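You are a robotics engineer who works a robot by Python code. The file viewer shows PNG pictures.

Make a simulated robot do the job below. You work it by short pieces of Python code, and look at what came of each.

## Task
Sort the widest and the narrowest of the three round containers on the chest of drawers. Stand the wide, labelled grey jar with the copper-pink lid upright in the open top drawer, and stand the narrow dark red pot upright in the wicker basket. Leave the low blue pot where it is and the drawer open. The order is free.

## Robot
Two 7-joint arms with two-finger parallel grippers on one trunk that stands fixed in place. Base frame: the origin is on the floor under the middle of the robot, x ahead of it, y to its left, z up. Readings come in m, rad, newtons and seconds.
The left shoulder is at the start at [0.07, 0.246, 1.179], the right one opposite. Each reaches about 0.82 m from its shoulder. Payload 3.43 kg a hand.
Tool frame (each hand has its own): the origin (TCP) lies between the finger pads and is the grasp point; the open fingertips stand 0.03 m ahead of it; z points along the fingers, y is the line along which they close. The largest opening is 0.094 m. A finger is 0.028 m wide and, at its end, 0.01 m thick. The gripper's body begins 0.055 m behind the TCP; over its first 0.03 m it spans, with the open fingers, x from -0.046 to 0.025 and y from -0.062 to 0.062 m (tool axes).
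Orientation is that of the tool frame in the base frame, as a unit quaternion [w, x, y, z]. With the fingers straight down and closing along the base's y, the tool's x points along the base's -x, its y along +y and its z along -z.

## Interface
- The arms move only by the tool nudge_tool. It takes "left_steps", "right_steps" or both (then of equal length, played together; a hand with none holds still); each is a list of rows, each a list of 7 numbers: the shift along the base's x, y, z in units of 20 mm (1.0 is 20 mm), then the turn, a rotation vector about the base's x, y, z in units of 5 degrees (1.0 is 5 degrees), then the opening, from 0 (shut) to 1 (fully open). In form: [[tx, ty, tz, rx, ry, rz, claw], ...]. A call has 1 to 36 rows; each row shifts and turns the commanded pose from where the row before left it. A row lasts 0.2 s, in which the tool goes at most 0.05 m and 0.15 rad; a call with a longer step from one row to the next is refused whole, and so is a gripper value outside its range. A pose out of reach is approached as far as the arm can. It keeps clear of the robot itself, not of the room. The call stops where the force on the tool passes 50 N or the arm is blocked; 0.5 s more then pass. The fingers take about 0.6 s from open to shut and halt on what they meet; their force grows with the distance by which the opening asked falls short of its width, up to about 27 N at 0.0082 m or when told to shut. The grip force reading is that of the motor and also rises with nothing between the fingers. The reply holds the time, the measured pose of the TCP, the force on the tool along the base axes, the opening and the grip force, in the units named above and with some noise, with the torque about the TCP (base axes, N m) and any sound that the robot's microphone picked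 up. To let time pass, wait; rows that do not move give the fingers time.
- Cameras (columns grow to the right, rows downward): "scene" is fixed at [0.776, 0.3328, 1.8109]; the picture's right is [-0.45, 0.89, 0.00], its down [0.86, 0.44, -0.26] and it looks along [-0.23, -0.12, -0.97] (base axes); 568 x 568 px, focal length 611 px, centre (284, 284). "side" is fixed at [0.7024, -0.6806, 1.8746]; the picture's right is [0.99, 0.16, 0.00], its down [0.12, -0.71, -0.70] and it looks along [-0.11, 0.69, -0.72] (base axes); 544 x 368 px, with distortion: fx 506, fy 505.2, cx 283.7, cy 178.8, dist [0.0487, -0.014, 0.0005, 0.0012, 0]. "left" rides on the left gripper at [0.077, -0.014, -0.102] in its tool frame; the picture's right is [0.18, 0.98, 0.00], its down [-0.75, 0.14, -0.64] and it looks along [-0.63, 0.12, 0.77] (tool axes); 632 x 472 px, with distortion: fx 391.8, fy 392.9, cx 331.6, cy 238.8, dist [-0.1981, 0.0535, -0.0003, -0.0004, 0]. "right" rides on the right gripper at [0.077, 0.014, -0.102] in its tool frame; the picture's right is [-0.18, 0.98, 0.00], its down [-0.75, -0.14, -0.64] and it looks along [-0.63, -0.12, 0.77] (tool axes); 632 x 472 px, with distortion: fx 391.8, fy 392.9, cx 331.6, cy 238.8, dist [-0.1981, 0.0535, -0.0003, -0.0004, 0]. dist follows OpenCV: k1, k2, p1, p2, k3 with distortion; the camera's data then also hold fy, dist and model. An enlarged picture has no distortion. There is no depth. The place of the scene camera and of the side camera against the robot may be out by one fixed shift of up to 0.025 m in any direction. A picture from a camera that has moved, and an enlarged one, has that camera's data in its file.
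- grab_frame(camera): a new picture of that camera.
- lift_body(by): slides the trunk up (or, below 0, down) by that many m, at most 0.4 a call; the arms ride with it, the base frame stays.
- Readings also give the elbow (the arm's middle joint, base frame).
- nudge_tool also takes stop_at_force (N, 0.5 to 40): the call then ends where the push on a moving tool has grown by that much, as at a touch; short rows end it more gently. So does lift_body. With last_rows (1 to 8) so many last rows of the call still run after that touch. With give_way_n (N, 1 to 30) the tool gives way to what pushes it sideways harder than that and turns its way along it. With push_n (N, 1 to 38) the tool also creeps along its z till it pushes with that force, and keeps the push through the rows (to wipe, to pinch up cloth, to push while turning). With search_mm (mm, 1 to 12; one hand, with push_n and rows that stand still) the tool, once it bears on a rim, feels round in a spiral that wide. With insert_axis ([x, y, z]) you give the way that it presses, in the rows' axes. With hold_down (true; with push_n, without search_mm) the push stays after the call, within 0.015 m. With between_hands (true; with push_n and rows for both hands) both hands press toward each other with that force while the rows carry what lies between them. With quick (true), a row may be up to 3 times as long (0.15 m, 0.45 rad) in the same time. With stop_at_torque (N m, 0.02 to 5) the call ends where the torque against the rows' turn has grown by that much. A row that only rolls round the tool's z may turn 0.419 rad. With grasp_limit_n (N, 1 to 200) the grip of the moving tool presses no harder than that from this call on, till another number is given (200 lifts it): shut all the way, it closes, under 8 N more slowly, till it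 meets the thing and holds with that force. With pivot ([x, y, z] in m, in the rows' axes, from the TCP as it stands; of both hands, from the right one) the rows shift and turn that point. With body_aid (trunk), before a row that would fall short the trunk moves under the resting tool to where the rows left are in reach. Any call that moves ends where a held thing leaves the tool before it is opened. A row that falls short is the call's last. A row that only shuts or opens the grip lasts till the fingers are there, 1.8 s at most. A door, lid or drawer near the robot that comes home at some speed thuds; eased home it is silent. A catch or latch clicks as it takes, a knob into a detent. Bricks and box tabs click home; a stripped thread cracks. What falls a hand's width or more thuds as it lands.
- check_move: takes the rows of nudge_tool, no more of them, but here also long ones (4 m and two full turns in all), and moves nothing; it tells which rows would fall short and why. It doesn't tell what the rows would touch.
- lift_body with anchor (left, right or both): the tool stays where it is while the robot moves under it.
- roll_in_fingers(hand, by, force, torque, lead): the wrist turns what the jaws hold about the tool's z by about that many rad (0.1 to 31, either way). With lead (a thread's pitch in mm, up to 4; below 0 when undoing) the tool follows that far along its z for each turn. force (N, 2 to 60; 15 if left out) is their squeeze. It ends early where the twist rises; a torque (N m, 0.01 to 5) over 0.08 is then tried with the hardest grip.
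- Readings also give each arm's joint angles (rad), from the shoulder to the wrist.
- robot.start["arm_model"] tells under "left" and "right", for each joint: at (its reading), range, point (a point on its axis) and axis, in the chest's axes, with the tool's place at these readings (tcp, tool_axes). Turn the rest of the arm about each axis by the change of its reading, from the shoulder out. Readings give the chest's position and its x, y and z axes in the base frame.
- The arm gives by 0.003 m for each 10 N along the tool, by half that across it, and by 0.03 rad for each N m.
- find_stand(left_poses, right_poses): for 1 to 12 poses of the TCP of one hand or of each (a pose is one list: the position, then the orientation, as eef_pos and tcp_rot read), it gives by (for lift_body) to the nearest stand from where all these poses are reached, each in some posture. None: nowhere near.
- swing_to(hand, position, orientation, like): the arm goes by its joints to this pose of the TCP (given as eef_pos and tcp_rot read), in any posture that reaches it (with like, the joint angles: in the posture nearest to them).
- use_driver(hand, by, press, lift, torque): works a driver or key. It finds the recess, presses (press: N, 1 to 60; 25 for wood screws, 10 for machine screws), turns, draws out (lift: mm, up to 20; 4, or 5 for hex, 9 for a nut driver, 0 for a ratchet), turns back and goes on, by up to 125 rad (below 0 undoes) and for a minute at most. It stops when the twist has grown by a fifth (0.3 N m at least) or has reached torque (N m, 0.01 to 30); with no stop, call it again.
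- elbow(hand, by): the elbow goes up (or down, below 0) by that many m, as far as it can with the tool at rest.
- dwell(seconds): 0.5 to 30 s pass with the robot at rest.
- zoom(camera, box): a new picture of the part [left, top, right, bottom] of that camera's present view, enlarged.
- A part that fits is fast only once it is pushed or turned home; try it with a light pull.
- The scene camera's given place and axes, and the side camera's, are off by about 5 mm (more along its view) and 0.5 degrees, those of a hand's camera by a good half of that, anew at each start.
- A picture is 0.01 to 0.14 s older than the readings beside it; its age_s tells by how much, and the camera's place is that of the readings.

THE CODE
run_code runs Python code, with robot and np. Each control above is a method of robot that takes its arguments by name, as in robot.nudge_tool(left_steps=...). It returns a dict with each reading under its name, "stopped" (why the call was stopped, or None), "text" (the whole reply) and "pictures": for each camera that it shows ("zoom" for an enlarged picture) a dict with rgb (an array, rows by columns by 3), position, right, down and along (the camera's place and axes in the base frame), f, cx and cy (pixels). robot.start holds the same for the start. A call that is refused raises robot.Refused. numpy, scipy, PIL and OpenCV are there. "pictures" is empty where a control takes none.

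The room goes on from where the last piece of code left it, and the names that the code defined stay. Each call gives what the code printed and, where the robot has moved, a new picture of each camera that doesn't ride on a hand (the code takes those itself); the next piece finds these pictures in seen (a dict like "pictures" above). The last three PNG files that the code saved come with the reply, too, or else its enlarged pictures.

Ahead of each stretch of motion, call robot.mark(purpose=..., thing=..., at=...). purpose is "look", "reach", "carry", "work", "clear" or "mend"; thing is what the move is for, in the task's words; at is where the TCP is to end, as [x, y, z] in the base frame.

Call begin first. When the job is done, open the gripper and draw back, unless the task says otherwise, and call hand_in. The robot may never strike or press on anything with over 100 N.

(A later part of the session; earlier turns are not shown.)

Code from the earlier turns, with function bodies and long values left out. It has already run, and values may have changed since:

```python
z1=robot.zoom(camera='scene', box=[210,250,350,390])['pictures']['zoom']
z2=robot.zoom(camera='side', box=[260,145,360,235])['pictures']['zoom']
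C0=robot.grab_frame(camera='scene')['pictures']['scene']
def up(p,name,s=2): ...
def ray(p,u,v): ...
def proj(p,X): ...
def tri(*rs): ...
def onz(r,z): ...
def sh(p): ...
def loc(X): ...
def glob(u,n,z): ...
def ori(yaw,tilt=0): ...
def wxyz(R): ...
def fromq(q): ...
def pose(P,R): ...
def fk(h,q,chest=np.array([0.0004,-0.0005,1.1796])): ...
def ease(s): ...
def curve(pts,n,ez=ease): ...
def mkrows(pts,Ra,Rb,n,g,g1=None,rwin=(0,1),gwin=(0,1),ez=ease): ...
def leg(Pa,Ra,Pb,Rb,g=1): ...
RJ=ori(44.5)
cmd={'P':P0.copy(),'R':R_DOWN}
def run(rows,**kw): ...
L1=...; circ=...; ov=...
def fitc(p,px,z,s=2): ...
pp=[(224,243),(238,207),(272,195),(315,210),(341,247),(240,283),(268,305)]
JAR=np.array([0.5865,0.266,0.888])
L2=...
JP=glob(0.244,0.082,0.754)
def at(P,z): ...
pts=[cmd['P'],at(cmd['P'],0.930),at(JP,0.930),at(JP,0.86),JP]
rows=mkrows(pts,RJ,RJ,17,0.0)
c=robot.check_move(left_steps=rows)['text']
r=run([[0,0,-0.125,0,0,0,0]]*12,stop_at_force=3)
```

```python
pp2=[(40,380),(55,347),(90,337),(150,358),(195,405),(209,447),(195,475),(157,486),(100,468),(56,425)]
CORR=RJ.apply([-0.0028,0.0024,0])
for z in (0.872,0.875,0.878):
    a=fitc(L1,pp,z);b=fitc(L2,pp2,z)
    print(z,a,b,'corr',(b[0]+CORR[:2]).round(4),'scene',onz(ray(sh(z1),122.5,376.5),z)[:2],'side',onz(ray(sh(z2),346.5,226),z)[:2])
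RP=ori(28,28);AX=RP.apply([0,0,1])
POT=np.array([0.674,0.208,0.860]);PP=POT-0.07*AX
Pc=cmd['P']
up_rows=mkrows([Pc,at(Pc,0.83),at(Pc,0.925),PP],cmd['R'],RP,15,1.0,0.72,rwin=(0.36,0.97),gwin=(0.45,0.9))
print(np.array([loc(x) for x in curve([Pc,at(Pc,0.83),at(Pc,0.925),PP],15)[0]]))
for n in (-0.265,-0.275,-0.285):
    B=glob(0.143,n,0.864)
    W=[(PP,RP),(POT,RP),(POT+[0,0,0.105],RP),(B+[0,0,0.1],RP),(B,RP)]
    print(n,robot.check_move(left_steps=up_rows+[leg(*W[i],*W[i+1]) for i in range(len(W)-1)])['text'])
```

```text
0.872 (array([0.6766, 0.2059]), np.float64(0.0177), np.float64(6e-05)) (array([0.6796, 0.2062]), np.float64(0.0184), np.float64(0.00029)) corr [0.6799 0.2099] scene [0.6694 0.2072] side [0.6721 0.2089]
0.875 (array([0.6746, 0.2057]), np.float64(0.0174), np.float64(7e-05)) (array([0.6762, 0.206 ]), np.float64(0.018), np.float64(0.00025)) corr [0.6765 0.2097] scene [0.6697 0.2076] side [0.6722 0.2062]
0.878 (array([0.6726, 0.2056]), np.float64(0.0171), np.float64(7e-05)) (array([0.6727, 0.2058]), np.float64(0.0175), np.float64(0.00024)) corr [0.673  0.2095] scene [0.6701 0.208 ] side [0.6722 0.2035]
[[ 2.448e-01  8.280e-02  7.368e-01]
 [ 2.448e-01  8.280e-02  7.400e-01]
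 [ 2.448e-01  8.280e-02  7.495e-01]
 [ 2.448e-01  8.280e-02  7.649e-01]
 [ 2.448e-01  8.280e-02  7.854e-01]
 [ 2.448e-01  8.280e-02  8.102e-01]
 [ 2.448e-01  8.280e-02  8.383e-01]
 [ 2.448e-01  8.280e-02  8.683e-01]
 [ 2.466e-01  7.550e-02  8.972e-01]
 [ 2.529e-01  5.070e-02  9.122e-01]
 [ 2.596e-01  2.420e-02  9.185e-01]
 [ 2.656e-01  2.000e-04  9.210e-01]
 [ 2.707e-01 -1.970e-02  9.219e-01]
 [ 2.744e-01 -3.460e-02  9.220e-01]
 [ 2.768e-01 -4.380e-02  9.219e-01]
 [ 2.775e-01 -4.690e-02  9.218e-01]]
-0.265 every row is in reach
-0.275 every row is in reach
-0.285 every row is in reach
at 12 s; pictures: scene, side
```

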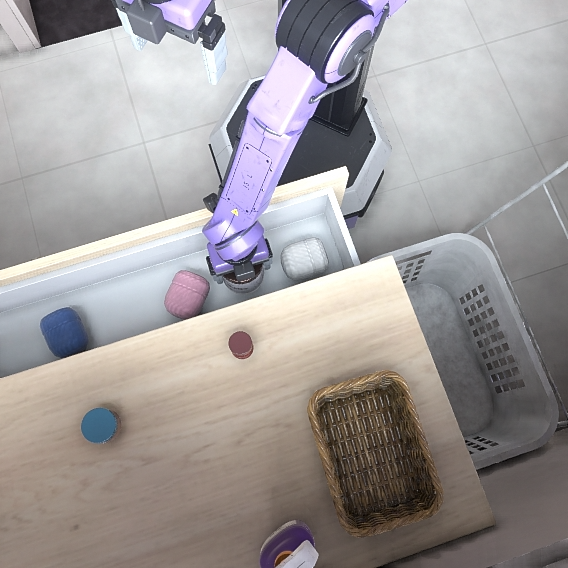

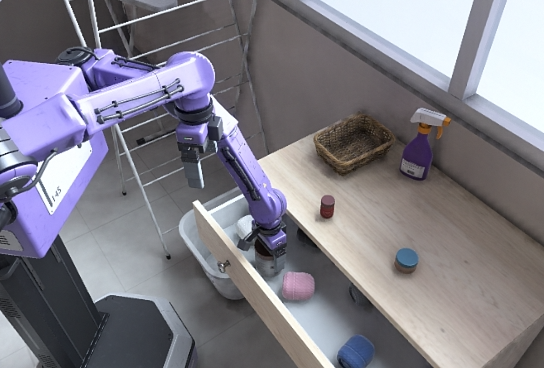

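```python
POT=np.array([0.6725,0.2080,0.860]);PP=POT-0.07*AX
rows=mkrows([Pc,at(Pc,0.78),at(Pc,0.922),PP],cmd['R'],RP,16,1.0,0.72,rwin=(0.5,1.0),gwin=(0.45,0.9))
c=robot.check_move(left_steps=rows)['text'];print(c)
if c.startswith('every'):
    robot.mark(purpose='clear',thing='the wide grey jar, standing in the drawer',at=[float(x) for x in Pc])
    r=run([[0,0,0,0,0,0,1.0]])
    if r['left_width']>0.092:
        robot.mark(purpose='reach',thing='the narrow dark red pot',at=[float(x) for x in POT])
        r=run(rows)
        L4=robot.grab_frame(camera='left')['pictures']['left'];ov(L4,[circ(at(POT,0.877),0.0174,24),circ(at(POT,0.812),0.0174,24)],'L4.png')
        zz=robot.zoom(camera='side', box=[205,150,385,305])['pictures']['zoom'];up(zz,'zz.png')
```

```text
every row is in reach
time_s: 13.4
left_eef_pos: [0.5298, 0.125, 0.7366]
left_tcp_rot: [0.0, -0.38, 0.925, 0.001]
left_contact_force: [-0.5, 0.3, -0.8]
left_mean force: [0.13, -0.03, 0.0]
left_wrist_torque: [0.01, -0.01, -0.07]
left_width: 0.0937
left_gripper_force: 0.1
left_joint angles: [1.768, -0.262, 0.042, 1.265, 0.164, -0.576, 1.178]
left_elbow: [0.3509, 0.1677, 1.2072]
right_eef_pos: [0.4229, 0.0132, 1.1762]
right_tcp_rot: [0.0, 0.0, 1.0, -0.001]
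right_contact_force: [0.1, -0.6, 0.9]
right_mean force: [-0.17, 0.08, 0.28]
right_wrist_torque: [0.01, -0.02, 0.0]
right_width: 0.0939
right_gripper_force: 0.2
right_joint angles: [2.527, 0.173, 1.051, 1.607, 2.026, 1.646, -2.566]
right_elbow: [0.2467, -0.2737, 1.4075]
left joints allow a turn about the tool's z of: [5.061, -1.222]
trunk travel left (down, up): [-0.759, 0.081]
chest position: [0.0005, -0.0006, 1.1796]
chest axes: [[1.0, 0.0, -0.0002], [0.0, 1.0, 0.0], [0.0002, 0.0, 1.0]]
cmd [0.5296 0.125  0.7368] rot err deg [0. 0. 0.]
time_s: 17.1
left_eef_pos: [0.643, 0.1943, 0.9216]
left_tcp_rot: [0.233, -0.233, 0.943, 0.057]
left_contact_force: [-0.2, 0.3, 0.0]
left_wrist_torque: [-0.02, 0.0, 0.01]
left_width: 0.0666
left_gripper_force: 0.1
left_joint angles: [2.18, -0.274, -0.016, 1.431, -0.283, -0.452, 1.19]
left_elbow: [0.3173, 0.1665, 1.3152]
right_eef_pos: [0.423, 0.0134, 1.1762]
right_tcp_rot: [0.0, 0.0, 1.0, -0.001]
right_contact_force: [0.1, 0.0, -0.4]
right_wrist_torque: [0.07, -0.01, 0.01]
right_width: 0.0939
right_gripper_force: 0.0
right_joint angles: [2.527, 0.173, 1.051, 1.607, 2.026, 1.646, -2.566]
right_elbow: [0.2467, -0.2737, 1.4075]
left joints allow a turn about the tool's z of: [4.887, -0.524]
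trunk travel left (down, up): [-0.759, 0.081]
chest position: [0.0006, -0.0005, 1.1793]
chest axes: [[1.0, 0.0, -0.0002], [0.0, 1.0, -0.0001], [0.0002, 0.0001, 1.0]]
cmd [0.6435 0.1926 0.9218] rot err deg [-0.17  0.2  -0.26]
at 17 s; pictures: scene, side, L4.png, zz.png
```

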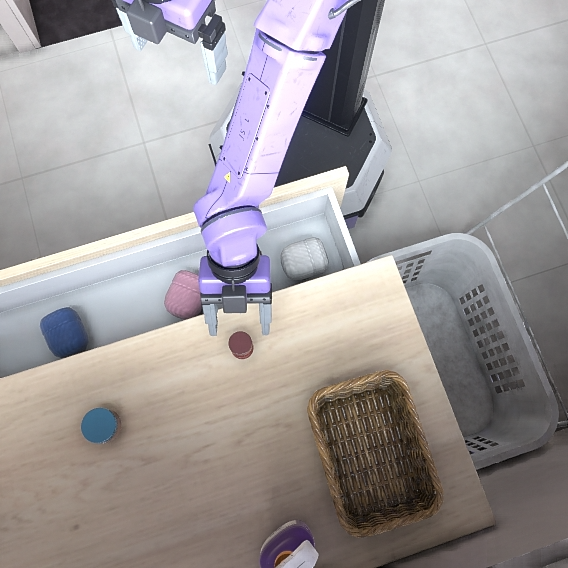

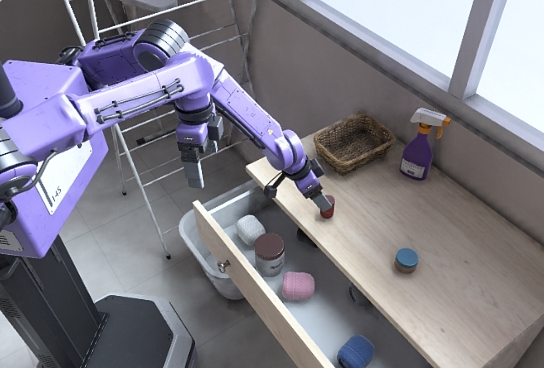

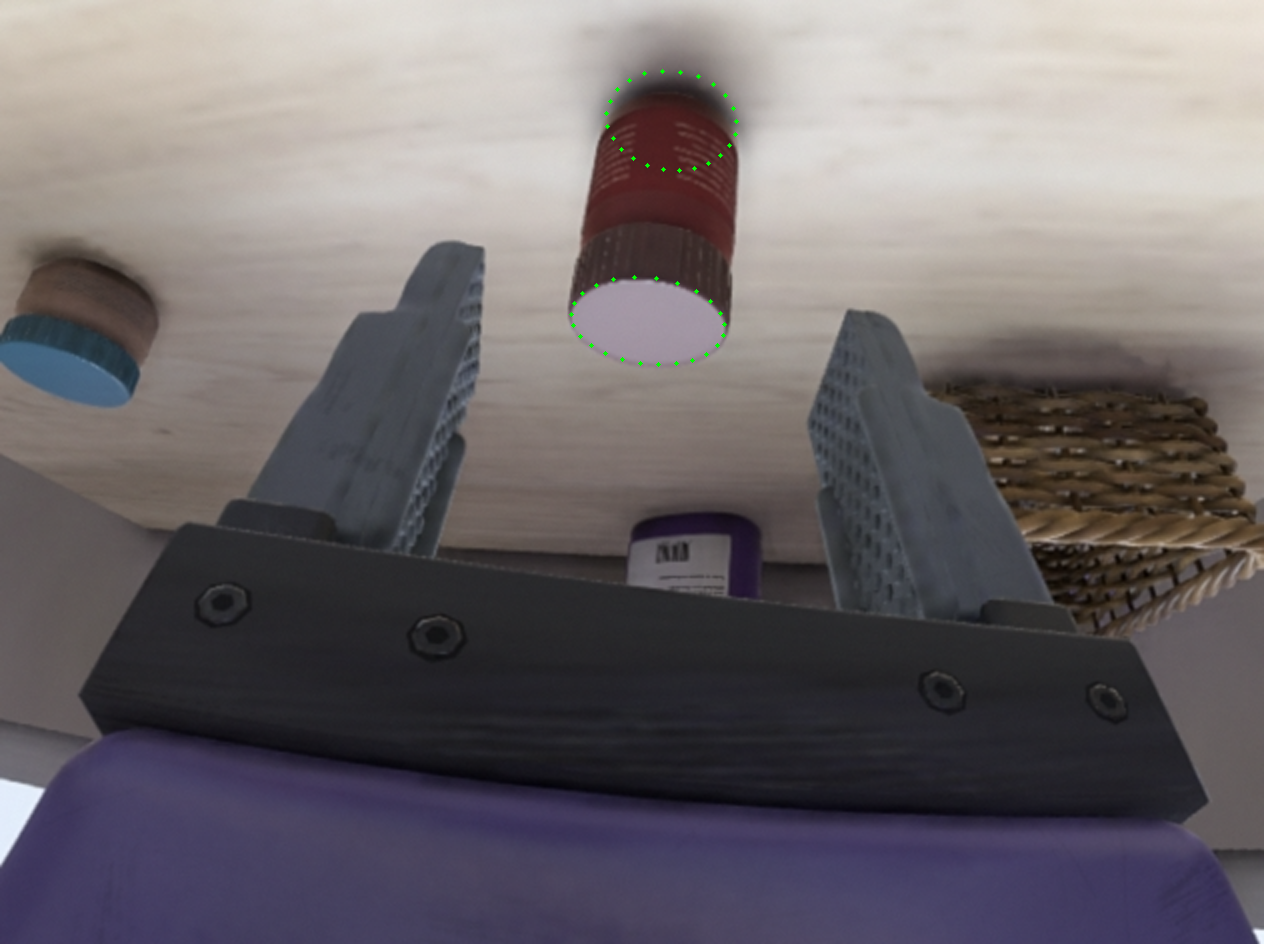

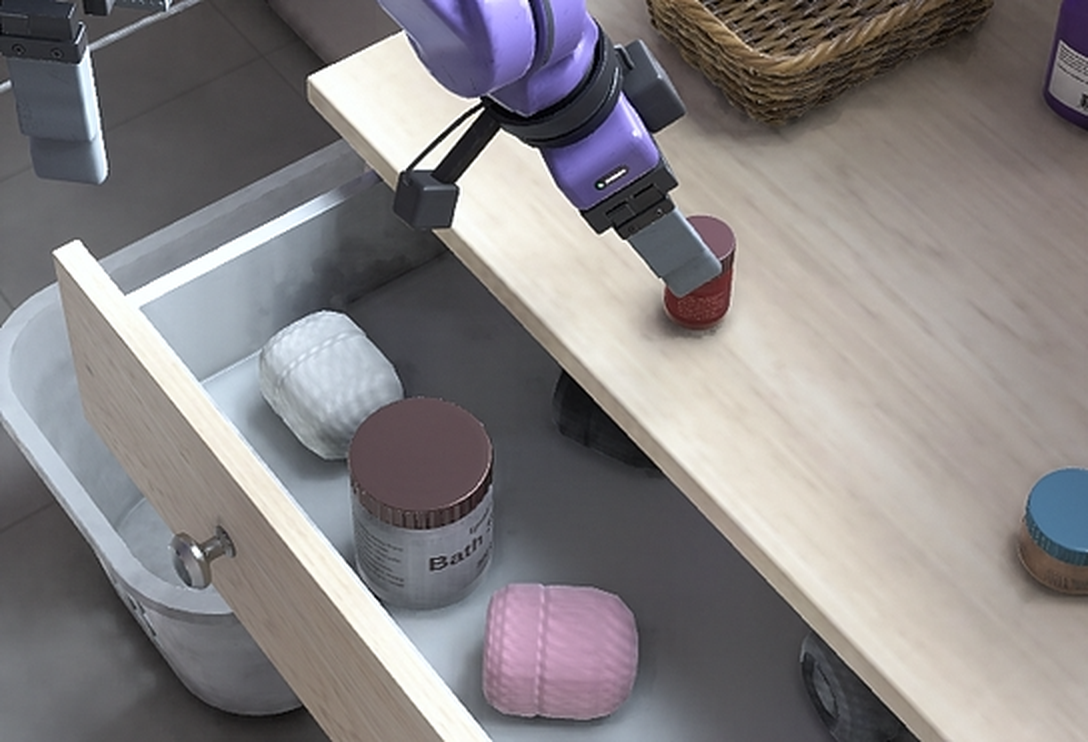

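```python
robot.mark(purpose='reach',thing='the narrow dark red pot',at=[float(x) for x in POT])
r=run(mkrows([cmd['P'],POT],RP,RP,6,0.72))
if r['stopped'] is None and np.linalg.norm(r['left_contact_force'])<3:
    r=run([[0,0,0,0,0,0,0.0]],grasp_limit_n=18)
    L5=robot.grab_frame(camera='left')['pictures']['left'];up(L5,'L5.png')
    zz=robot.zoom(camera='side', box=[255,110,405,235])['pictures']['zoom'];up(zz,'zz.png')
```

```text
time_s: 18.7
left_eef_pos: [0.6703, 0.2095, 0.8585]
left_tcp_rot: [0.232, -0.233, 0.943, 0.058]
left_contact_force: [0.5, -0.9, -0.3]
left_wrist_torque: [0.03, -0.01, 0.02]
left_width: 0.0666
left_gripper_force: 0.0
left_joint angles: [1.937, -0.239, -0.08, 1.196, -0.291, -0.447, 1.171]
left_elbow: [0.3442, 0.1807, 1.2522]
right_eef_pos: [0.423, 0.0132, 1.1763]
right_tcp_rot: [0.0, 0.0, 1.0, -0.001]
right_contact_force: [0.1, -0.3, -0.1]
right_wrist_torque: [-0.03, -0.02, -0.02]
right_width: 0.0939
right_gripper_force: 0.0
right_joint angles: [2.527, 0.173, 1.051, 1.607, 2.026, 1.646, -2.566]
right_elbow: [0.2467, -0.2737, 1.4075]
left joints allow a turn about the tool's z of: [4.712, -1.396]
trunk travel left (down, up): [-0.759, 0.081]
chest position: [0.0005, -0.0006, 1.1793]
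chest axes: [[1.0, 0.0, -0.0002], [0.0, 1.0, 0.0], [0.0002, 0.0, 1.0]]
cmd [0.6725 0.208  0.86  ] rot err deg [-0.09  0.33 -0.22]
time_s: 20.3
left_eef_pos: [0.6701, 0.2096, 0.8581]
left_tcp_rot: [0.233, -0.232, 0.943, 0.058]
left_contact_force: [-0.7, 0.0, 0.0]
left_mean force: [0.01, 0.11, 0.37]
left_wrist_torque: [-0.02, -0.01, -0.03]
left_width: 0.0395
left_gripper_force: 15.8
left_joint angles: [1.936, -0.239, -0.082, 1.194, -0.291, -0.447, 1.171]
left_elbow: [0.3411, 0.1802, 1.2537]
right_eef_pos: [0.4228, 0.0132, 1.1762]
right_tcp_rot: [0.0, 0.0, 1.0, -0.001]
right_contact_force: [-0.2, 0.8, -0.2]
right_mean force: [0.07, 0.18, 0.12]
right_wrist_torque: [-0.01, 0.03, -0.02]
right_width: 0.0939
right_gripper_force: 0.0
right_joint angles: [2.527, 0.173, 1.051, 1.607, 2.026, 1.646, -2.566]
right_elbow: [0.2467, -0.2737, 1.4075]
left joints allow a turn about the tool's z of: [4.712, -1.396]
trunk travel left (down, up): [-0.759, 0.081]
chest position: [0.0004, -0.0006, 1.1793]
chest axes: [[1.0, 0.0, -0.0001], [0.0, 1.0, 0.0], [0.0001, 0.0, 1.0]]
cmd [0.6725 0.208  0.86  ] rot err deg [-0.04  0.23 -0.34]
at 20 s; pictures: scene, side, L5.png, zz.png
```

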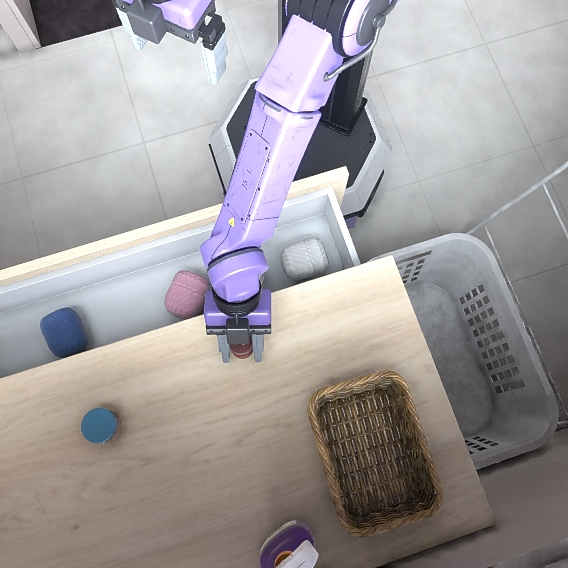

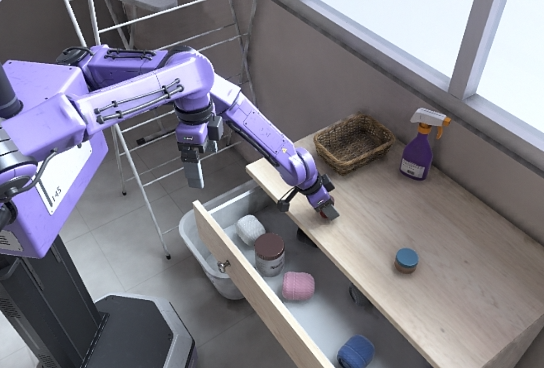

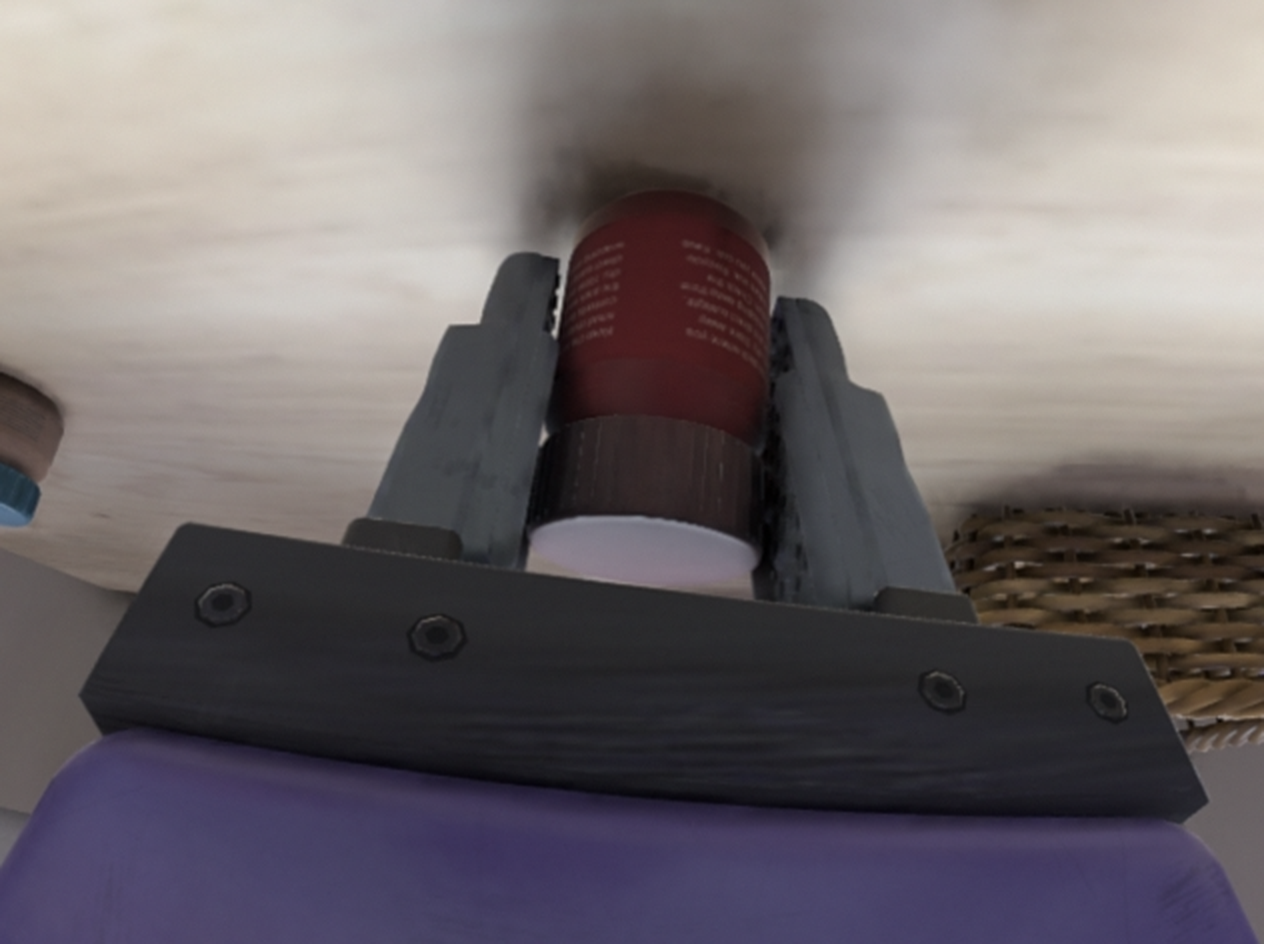

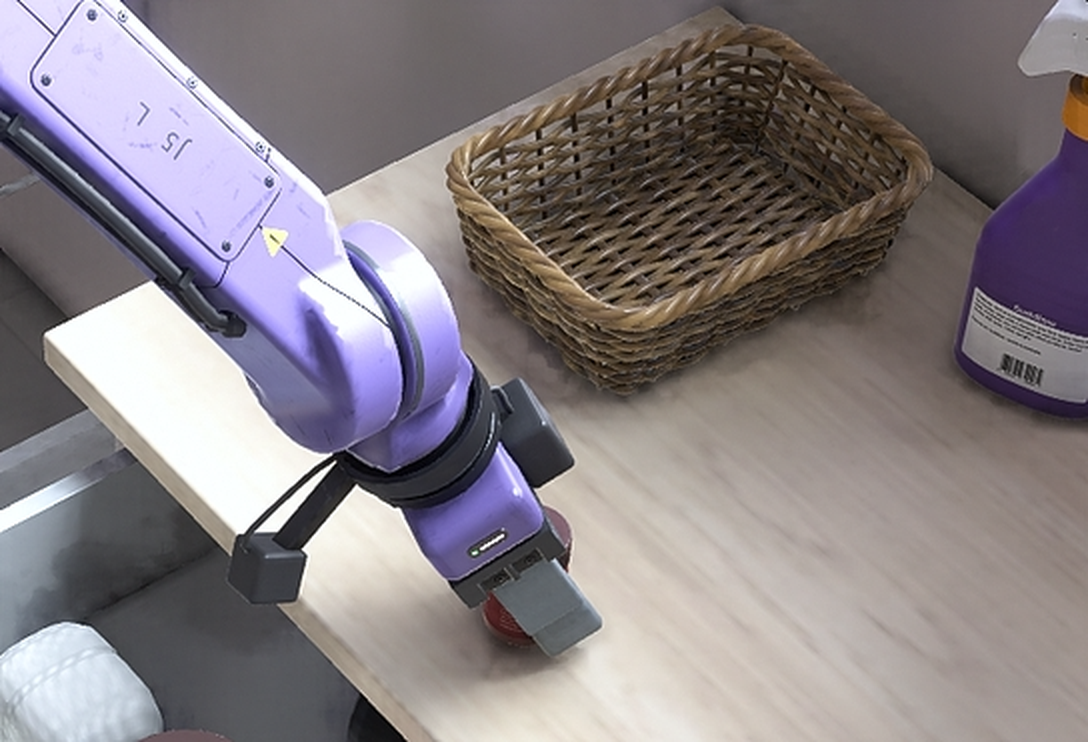

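```python
B=glob(0.143,-0.275,0.882)
Pc=cmd['P']
pts=[Pc,at(Pc,0.968),at(0.5*(Pc+B),0.968),at(B,0.968),B]
rows=mkrows(pts,RP,RP,18,0.0)
print(np.array([loc(x) for x in curve(pts,18)[0]]).round(3))
c=robot.check_move(left_steps=rows+[[0,0,-1.2,0,0,0,0]])['text'];print(c)
if c.startswith('every'):
    robot.mark(purpose='carry',thing='the narrow dark red pot, into the wicker basket',at=[float(x) for x in at(B,0.864)])
    r=run(rows)
    L6=robot.grab_frame(camera='left')['pictures']['left'];up(L6,'L6.png')
    zz=robot.zoom(camera='side', box=[280,80,420,190])['pictures']['zoom'];up(zz,'zz.png')
```

```text
[[ 0.286 -0.077  0.86 ]
 [ 0.286 -0.077  0.863]
 [ 0.286 -0.077  0.872]
 [ 0.285 -0.078  0.886]
 [ 0.284 -0.08   0.904]
 [ 0.28  -0.085  0.927]
 [ 0.273 -0.095  0.951]
 [ 0.258 -0.116  0.966]
 [ 0.239 -0.142  0.968]
 [ 0.22  -0.168  0.968]
 [ 0.201 -0.195  0.968]
 [ 0.182 -0.221  0.968]
 [ 0.165 -0.245  0.964]
 [ 0.152 -0.262  0.947]
 [ 0.146 -0.27   0.926]
 [ 0.144 -0.274  0.908]
 [ 0.143 -0.275  0.894]
 [ 0.143 -0.275  0.885]
 [ 0.143 -0.275  0.882]]
every row is in reach
time_s: 24.3
left_eef_pos: [0.7142, 0.4492, 0.8812]
left_tcp_rot: [0.233, -0.232, 0.943, 0.058]
left_contact_force: [0.3, 0.0, -0.6]
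left_wrist_torque: [0.01, 0.0, -0.03]
left_width: 0.0394
left_gripper_force: 15.9
left_joint angles: [1.765, 0.344, 0.112, 0.759, -0.291, -0.637, 0.621]
left_elbow: [0.344, 0.3413, 1.2025]
right_eef_pos: [0.423, 0.0134, 1.1762]
right_tcp_rot: [0.0, 0.0, 1.0, -0.001]
right_contact_force: [-0.1, -0.5, 0.5]
right_wrist_torque: [-0.02, -0.02, 0.02]
right_width: 0.0939
right_gripper_force: 0.0
right_joint angles: [2.527, 0.173, 1.051, 1.607, 2.026, 1.648, -2.566]
right_elbow: [0.2467, -0.2737, 1.4075]
left joints allow a turn about the tool's z of: [3.84, -2.793]
trunk travel left (down, up): [-0.759, 0.081]
chest position: [0.0016, 0.0003, 1.1787]
chest axes: [[1.0, 0.0, -0.0002], [0.0, 1.0, -0.0001], [0.0002, 0.0001, 1.0]]
cmd [0.7132 0.4485 0.882 ] rot err deg [-0.04  0.23 -0.34]
at 24 s; pictures: scene, side, L6.png, zz.png
```

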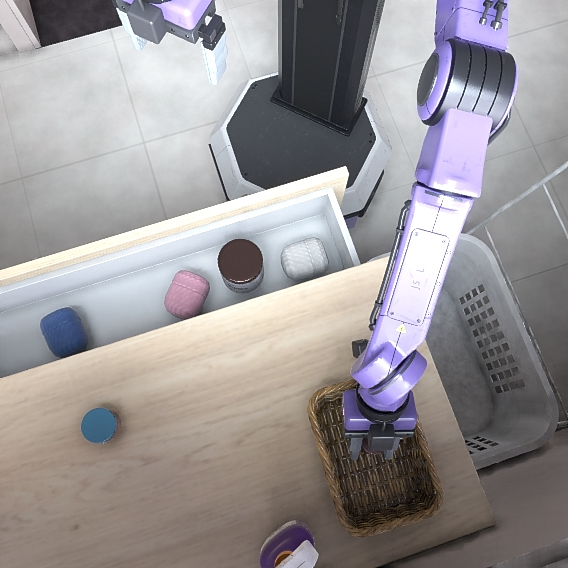

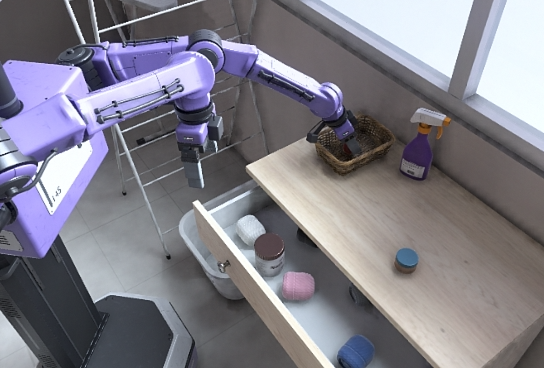

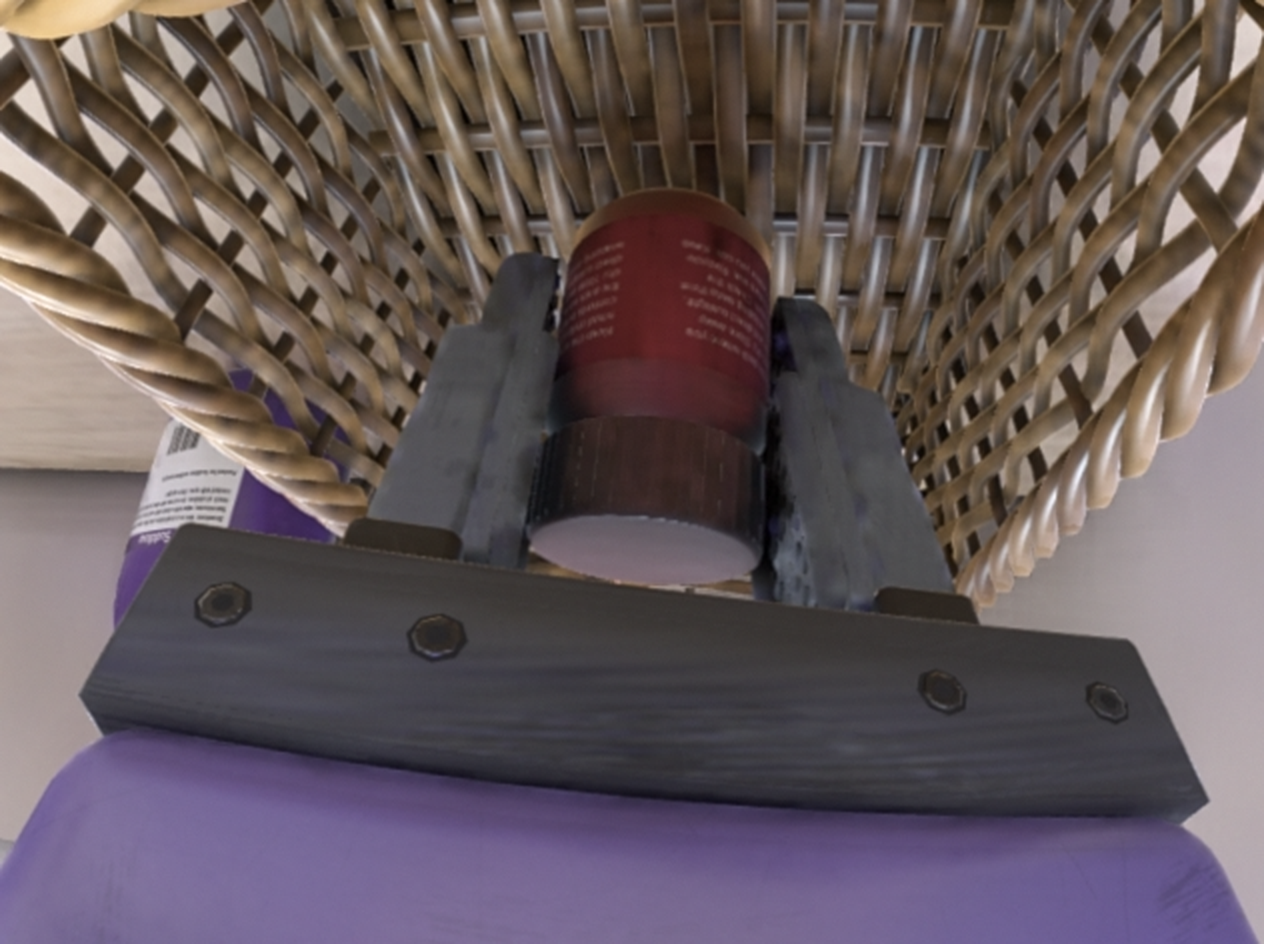

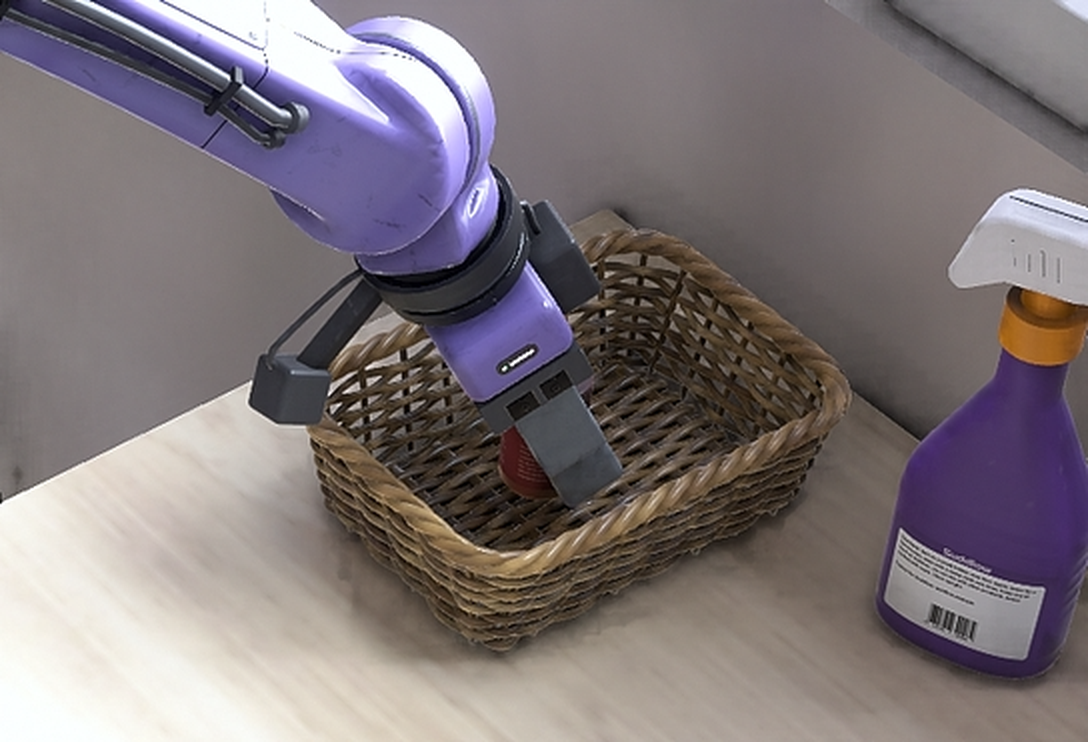

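```python
r=run([[0,0,-0.1,0,0,0,0]]*13,stop_at_force=2.5)
L7=robot.grab_frame(camera='left')['pictures']['left'];up(L7,'L7.png')
zz=robot.zoom(camera='side', box=[280,80,420,190])['pictures']['zoom'];up(zz,'zz.png')
```

```text
time_s: 26.7
left_eef_pos: [0.7126, 0.4484, 0.8668]
left_tcp_rot: [0.233, -0.232, 0.943, 0.058]
left_contact_force: [0.3, 0.6, 0.9]
left_wrist_torque: [0.0, 0.02, 0.04]
left_width: 0.0394
left_gripper_force: 16.0
left_joint angles: [1.728, 0.34, 0.115, 0.738, -0.288, -0.621, 0.618]
left_elbow: [0.3455, 0.3399, 1.1912]
right_eef_pos: [0.4228, 0.0133, 1.1762]
right_tcp_rot: [0.0, 0.0, 1.0, -0.001]
right_contact_force: [-0.9, 0.1, 0.5]
right_wrist_torque: [-0.01, 0.01, 0.02]
right_width: 0.0939
right_gripper_force: 0.1
right_joint angles: [2.527, 0.173, 1.051, 1.607, 2.026, 1.648, -2.566]
right_elbow: [0.2467, -0.2737, 1.4075]
left joints allow a turn about the tool's z of: [3.84, -2.793]
trunk travel left (down, up): [-0.758, 0.082]
chest position: [0.0014, 0.0001, 1.1787]
chest axes: [[1.0, 0.0, -0.0001], [0.0, 1.0, 0.0], [0.0001, 0.0, 1.0]]
stopped in row 10 (left hand): the force on the tool changed by as much as was asked; the commanded pose now lies on the row's line, as far along as the tool got
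cmd [0.7126 0.4484 0.8668] rot err deg [0. 0. 0.]
at 27 s; pictures: scene, side, L7.png, zz.png
```

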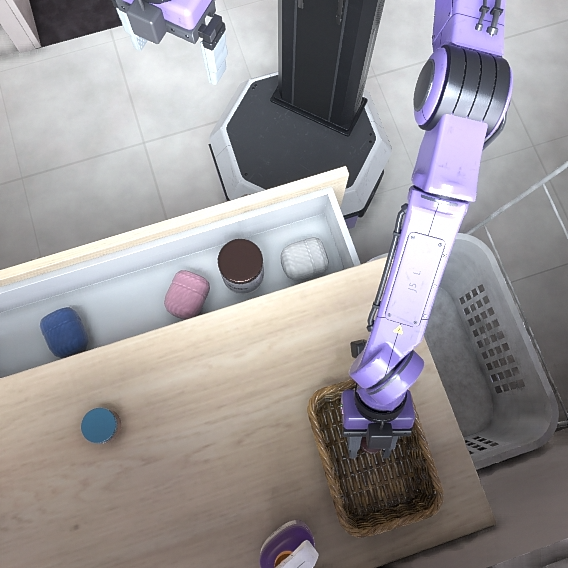

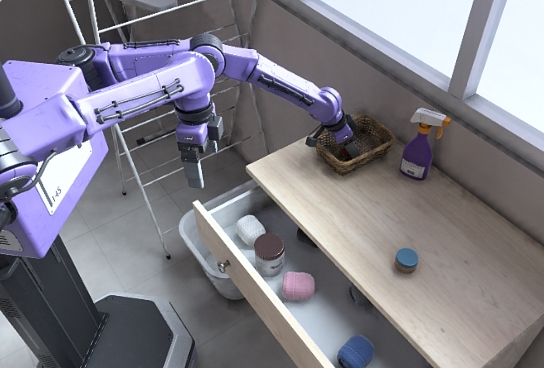

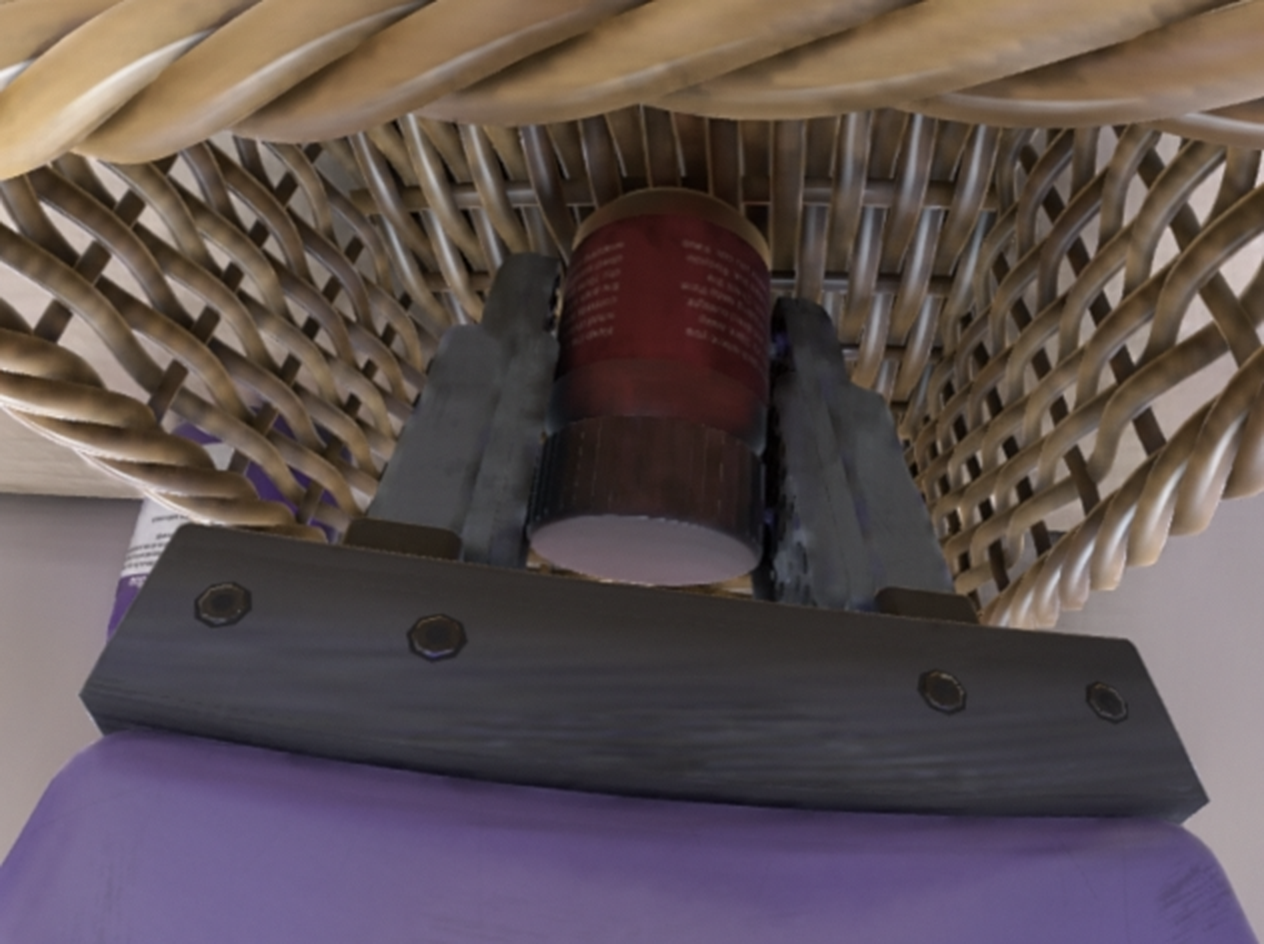

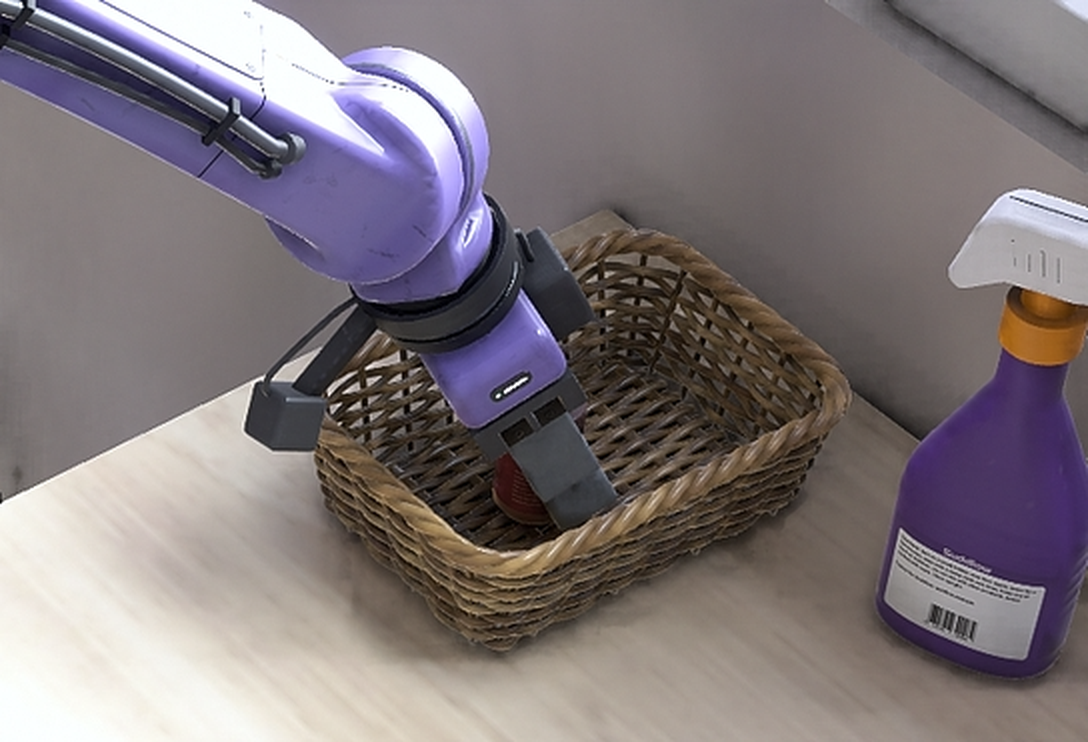

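```python
Pc=cmd['P'];END=Pc-0.18*AX
rows=mkrows([Pc,END],cmd['R'],cmd['R'],10,0.68,1.0,gwin=(0.4,0.9))
c=robot.check_move(left_steps=rows)['text'];print(c)
if c.startswith('every'):
    robot.mark(purpose='clear',thing='the narrow dark red pot, standing in the wicker basket',at=[float(x) for x in END])
    r=run([[0,0,0,0,0,0,0.68]])
    if r['left_width']>0.058:
        r=run(rows)
    L8=robot.grab_frame(camera='left')['pictures']['left'];up(L8,'L8.png')
    za=robot.zoom(camera='side', box=[305,100,405,180])['pictures']['zoom'];up(za,'za.png')
    zb=robot.zoom(camera='side', box=[185,180,445,368])['pictures']['zoom'];up(zb,'zb.png')
```

```text
every row is in reach
time_s: 27.2
left_eef_pos: [0.7127, 0.4486, 0.8663]
left_tcp_rot: [0.232, -0.232, 0.943, 0.057]
left_contact_force: [0.3, -0.8, 0.1]
left_mean force: [0.09, 0.08, 0.32]
left_wrist_torque: [0.0, 0.0, 0.01]
left_width: 0.0641
left_gripper_force: 0.0
left_joint angles: [1.728, 0.34, 0.115, 0.737, -0.288, -0.623, 0.616]
left_elbow: [0.3455, 0.3399, 1.1912]
right_eef_pos: [0.423, 0.0134, 1.1762]
right_tcp_rot: [0.0, 0.0, 1.0, -0.001]
right_contact_force: [-1.0, 0.6, -0.3]
right_mean force: [0.15, -0.21, -0.42]
right_wrist_torque: [0.02, -0.01, -0.01]
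right_width: 0.0939
right_gripper_force: 0.1
right_joint angles: [2.527, 0.173, 1.052, 1.607, 2.026, 1.648, -2.566]
right_elbow: [0.2467, -0.2737, 1.4075]
left joints allow a turn about the tool's z of: [3.84, -2.793]
trunk travel left (down, up): [-0.758, 0.082]
chest position: [0.0016, 0.0003, 1.1787]
chest axes: [[1.0, 0.0, -0.0002], [0.0, 1.0, -0.0002], [0.0002, 0.0002, 1.0]]
cmd [0.7126 0.4484 0.8668] rot err deg [-0.13  0.08 -0.02]
time_s: 29.7
left_eef_pos: [0.6353, 0.4107, 1.0282]
left_tcp_rot: [0.234, -0.233, 0.942, 0.056]
left_contact_force: [0.6, 0.7, 0.3]
left_wrist_torque: [-0.02, 0.01, 0.01]
left_width: 0.0942
left_gripper_force: 0.1
left_joint angles: [2.433, 0.25, -0.105, 1.48, -0.325, -0.565, 0.723]
left_elbow: [0.2769, 0.3204, 1.3733]
right_eef_pos: [0.4227, 0.0134, 1.1763]
right_tcp_rot: [0.0, 0.0, 1.0, -0.001]
right_contact_force: [0.9, -0.3, -0.2]
right_wrist_torque: [0.03, -0.02, -0.01]
right_width: 0.0939
right_gripper_force: 0.0
right_joint angles: [2.527, 0.173, 1.051, 1.607, 2.026, 1.648, -2.566]
right_elbow: [0.2467, -0.2737, 1.4075]
left joints allow a turn about the tool's z of: [4.363, -3.142]
trunk travel left (down, up): [-0.758, 0.082]
chest position: [0.0013, 0.0002, 1.1787]
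chest axes: [[1.0, 0.0, 0.0], [0.0, 1.0, -0.0001], [0.0, 0.0001, 1.0]]
cmd [0.638  0.4087 1.0257] rot err deg [-0.21 -0.19  0.07]
at 30 s; pictures: scene, side, L8.png, za.png, zb.png
```

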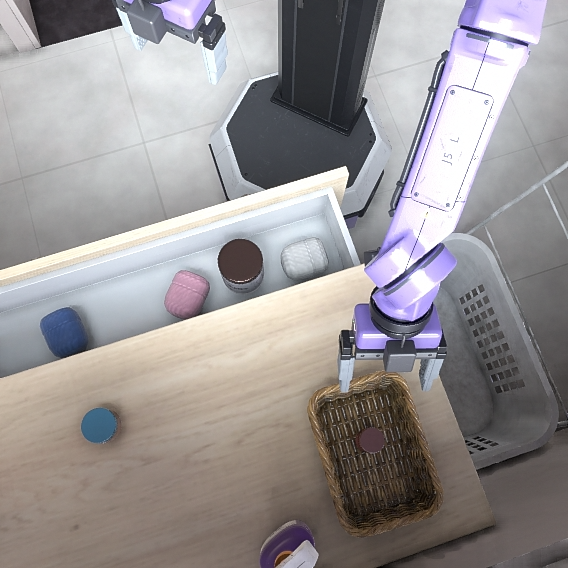

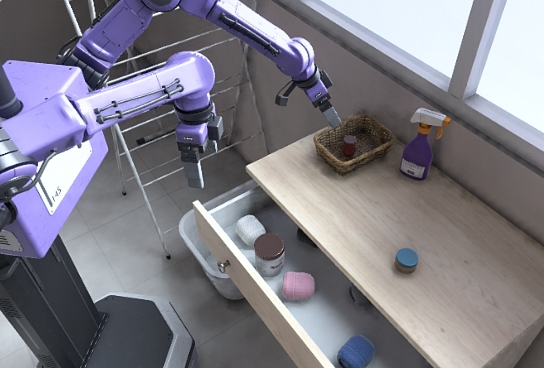

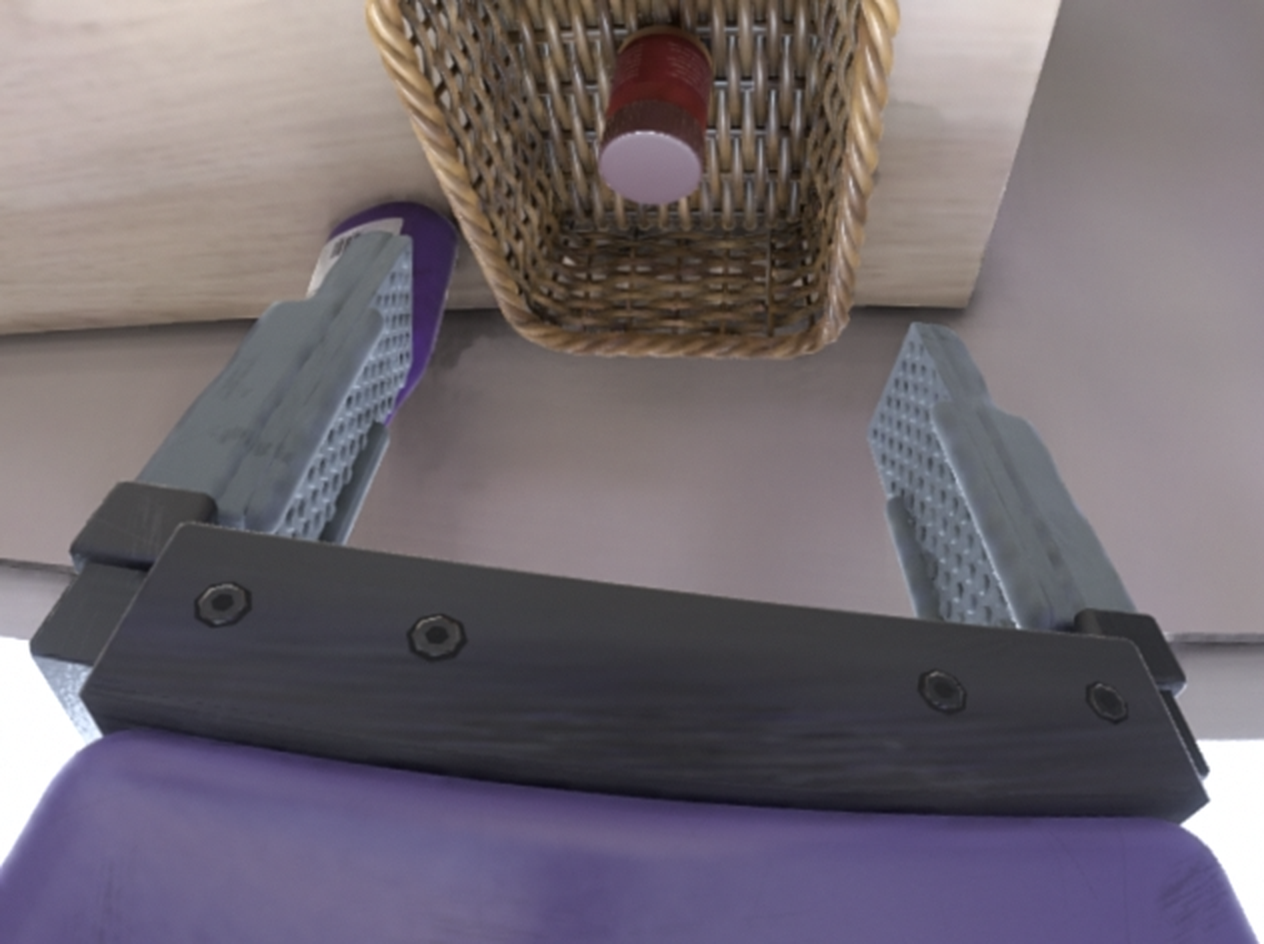

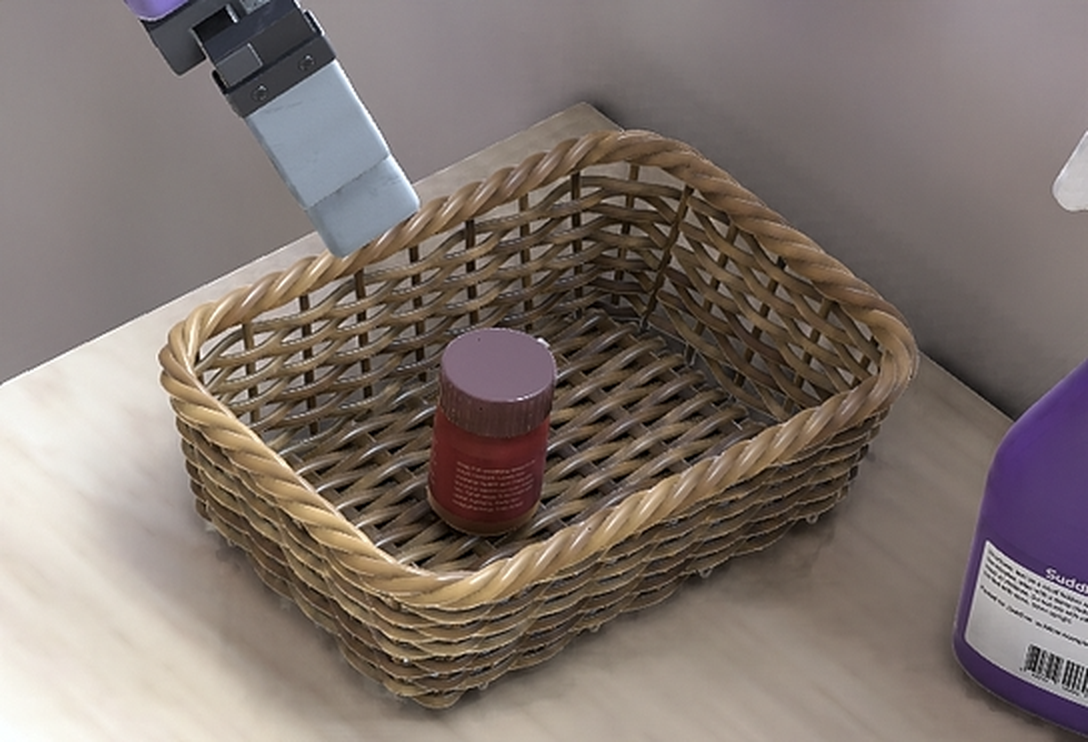

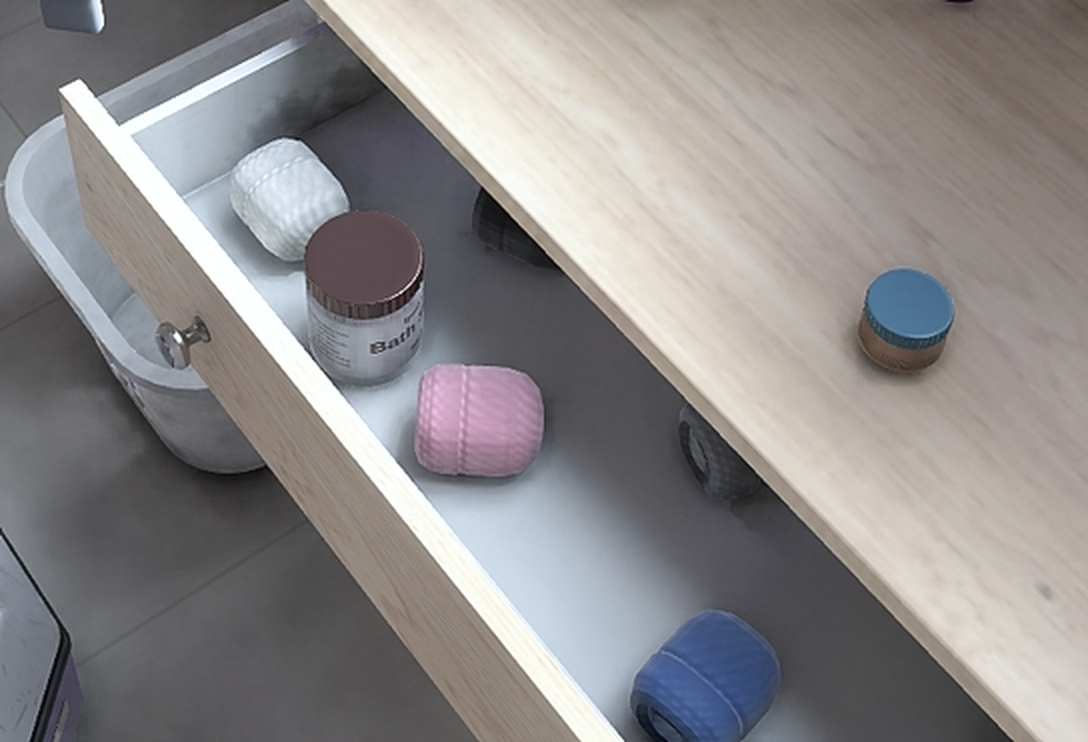

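Request:
hand_in()

```text
Handed in.
```

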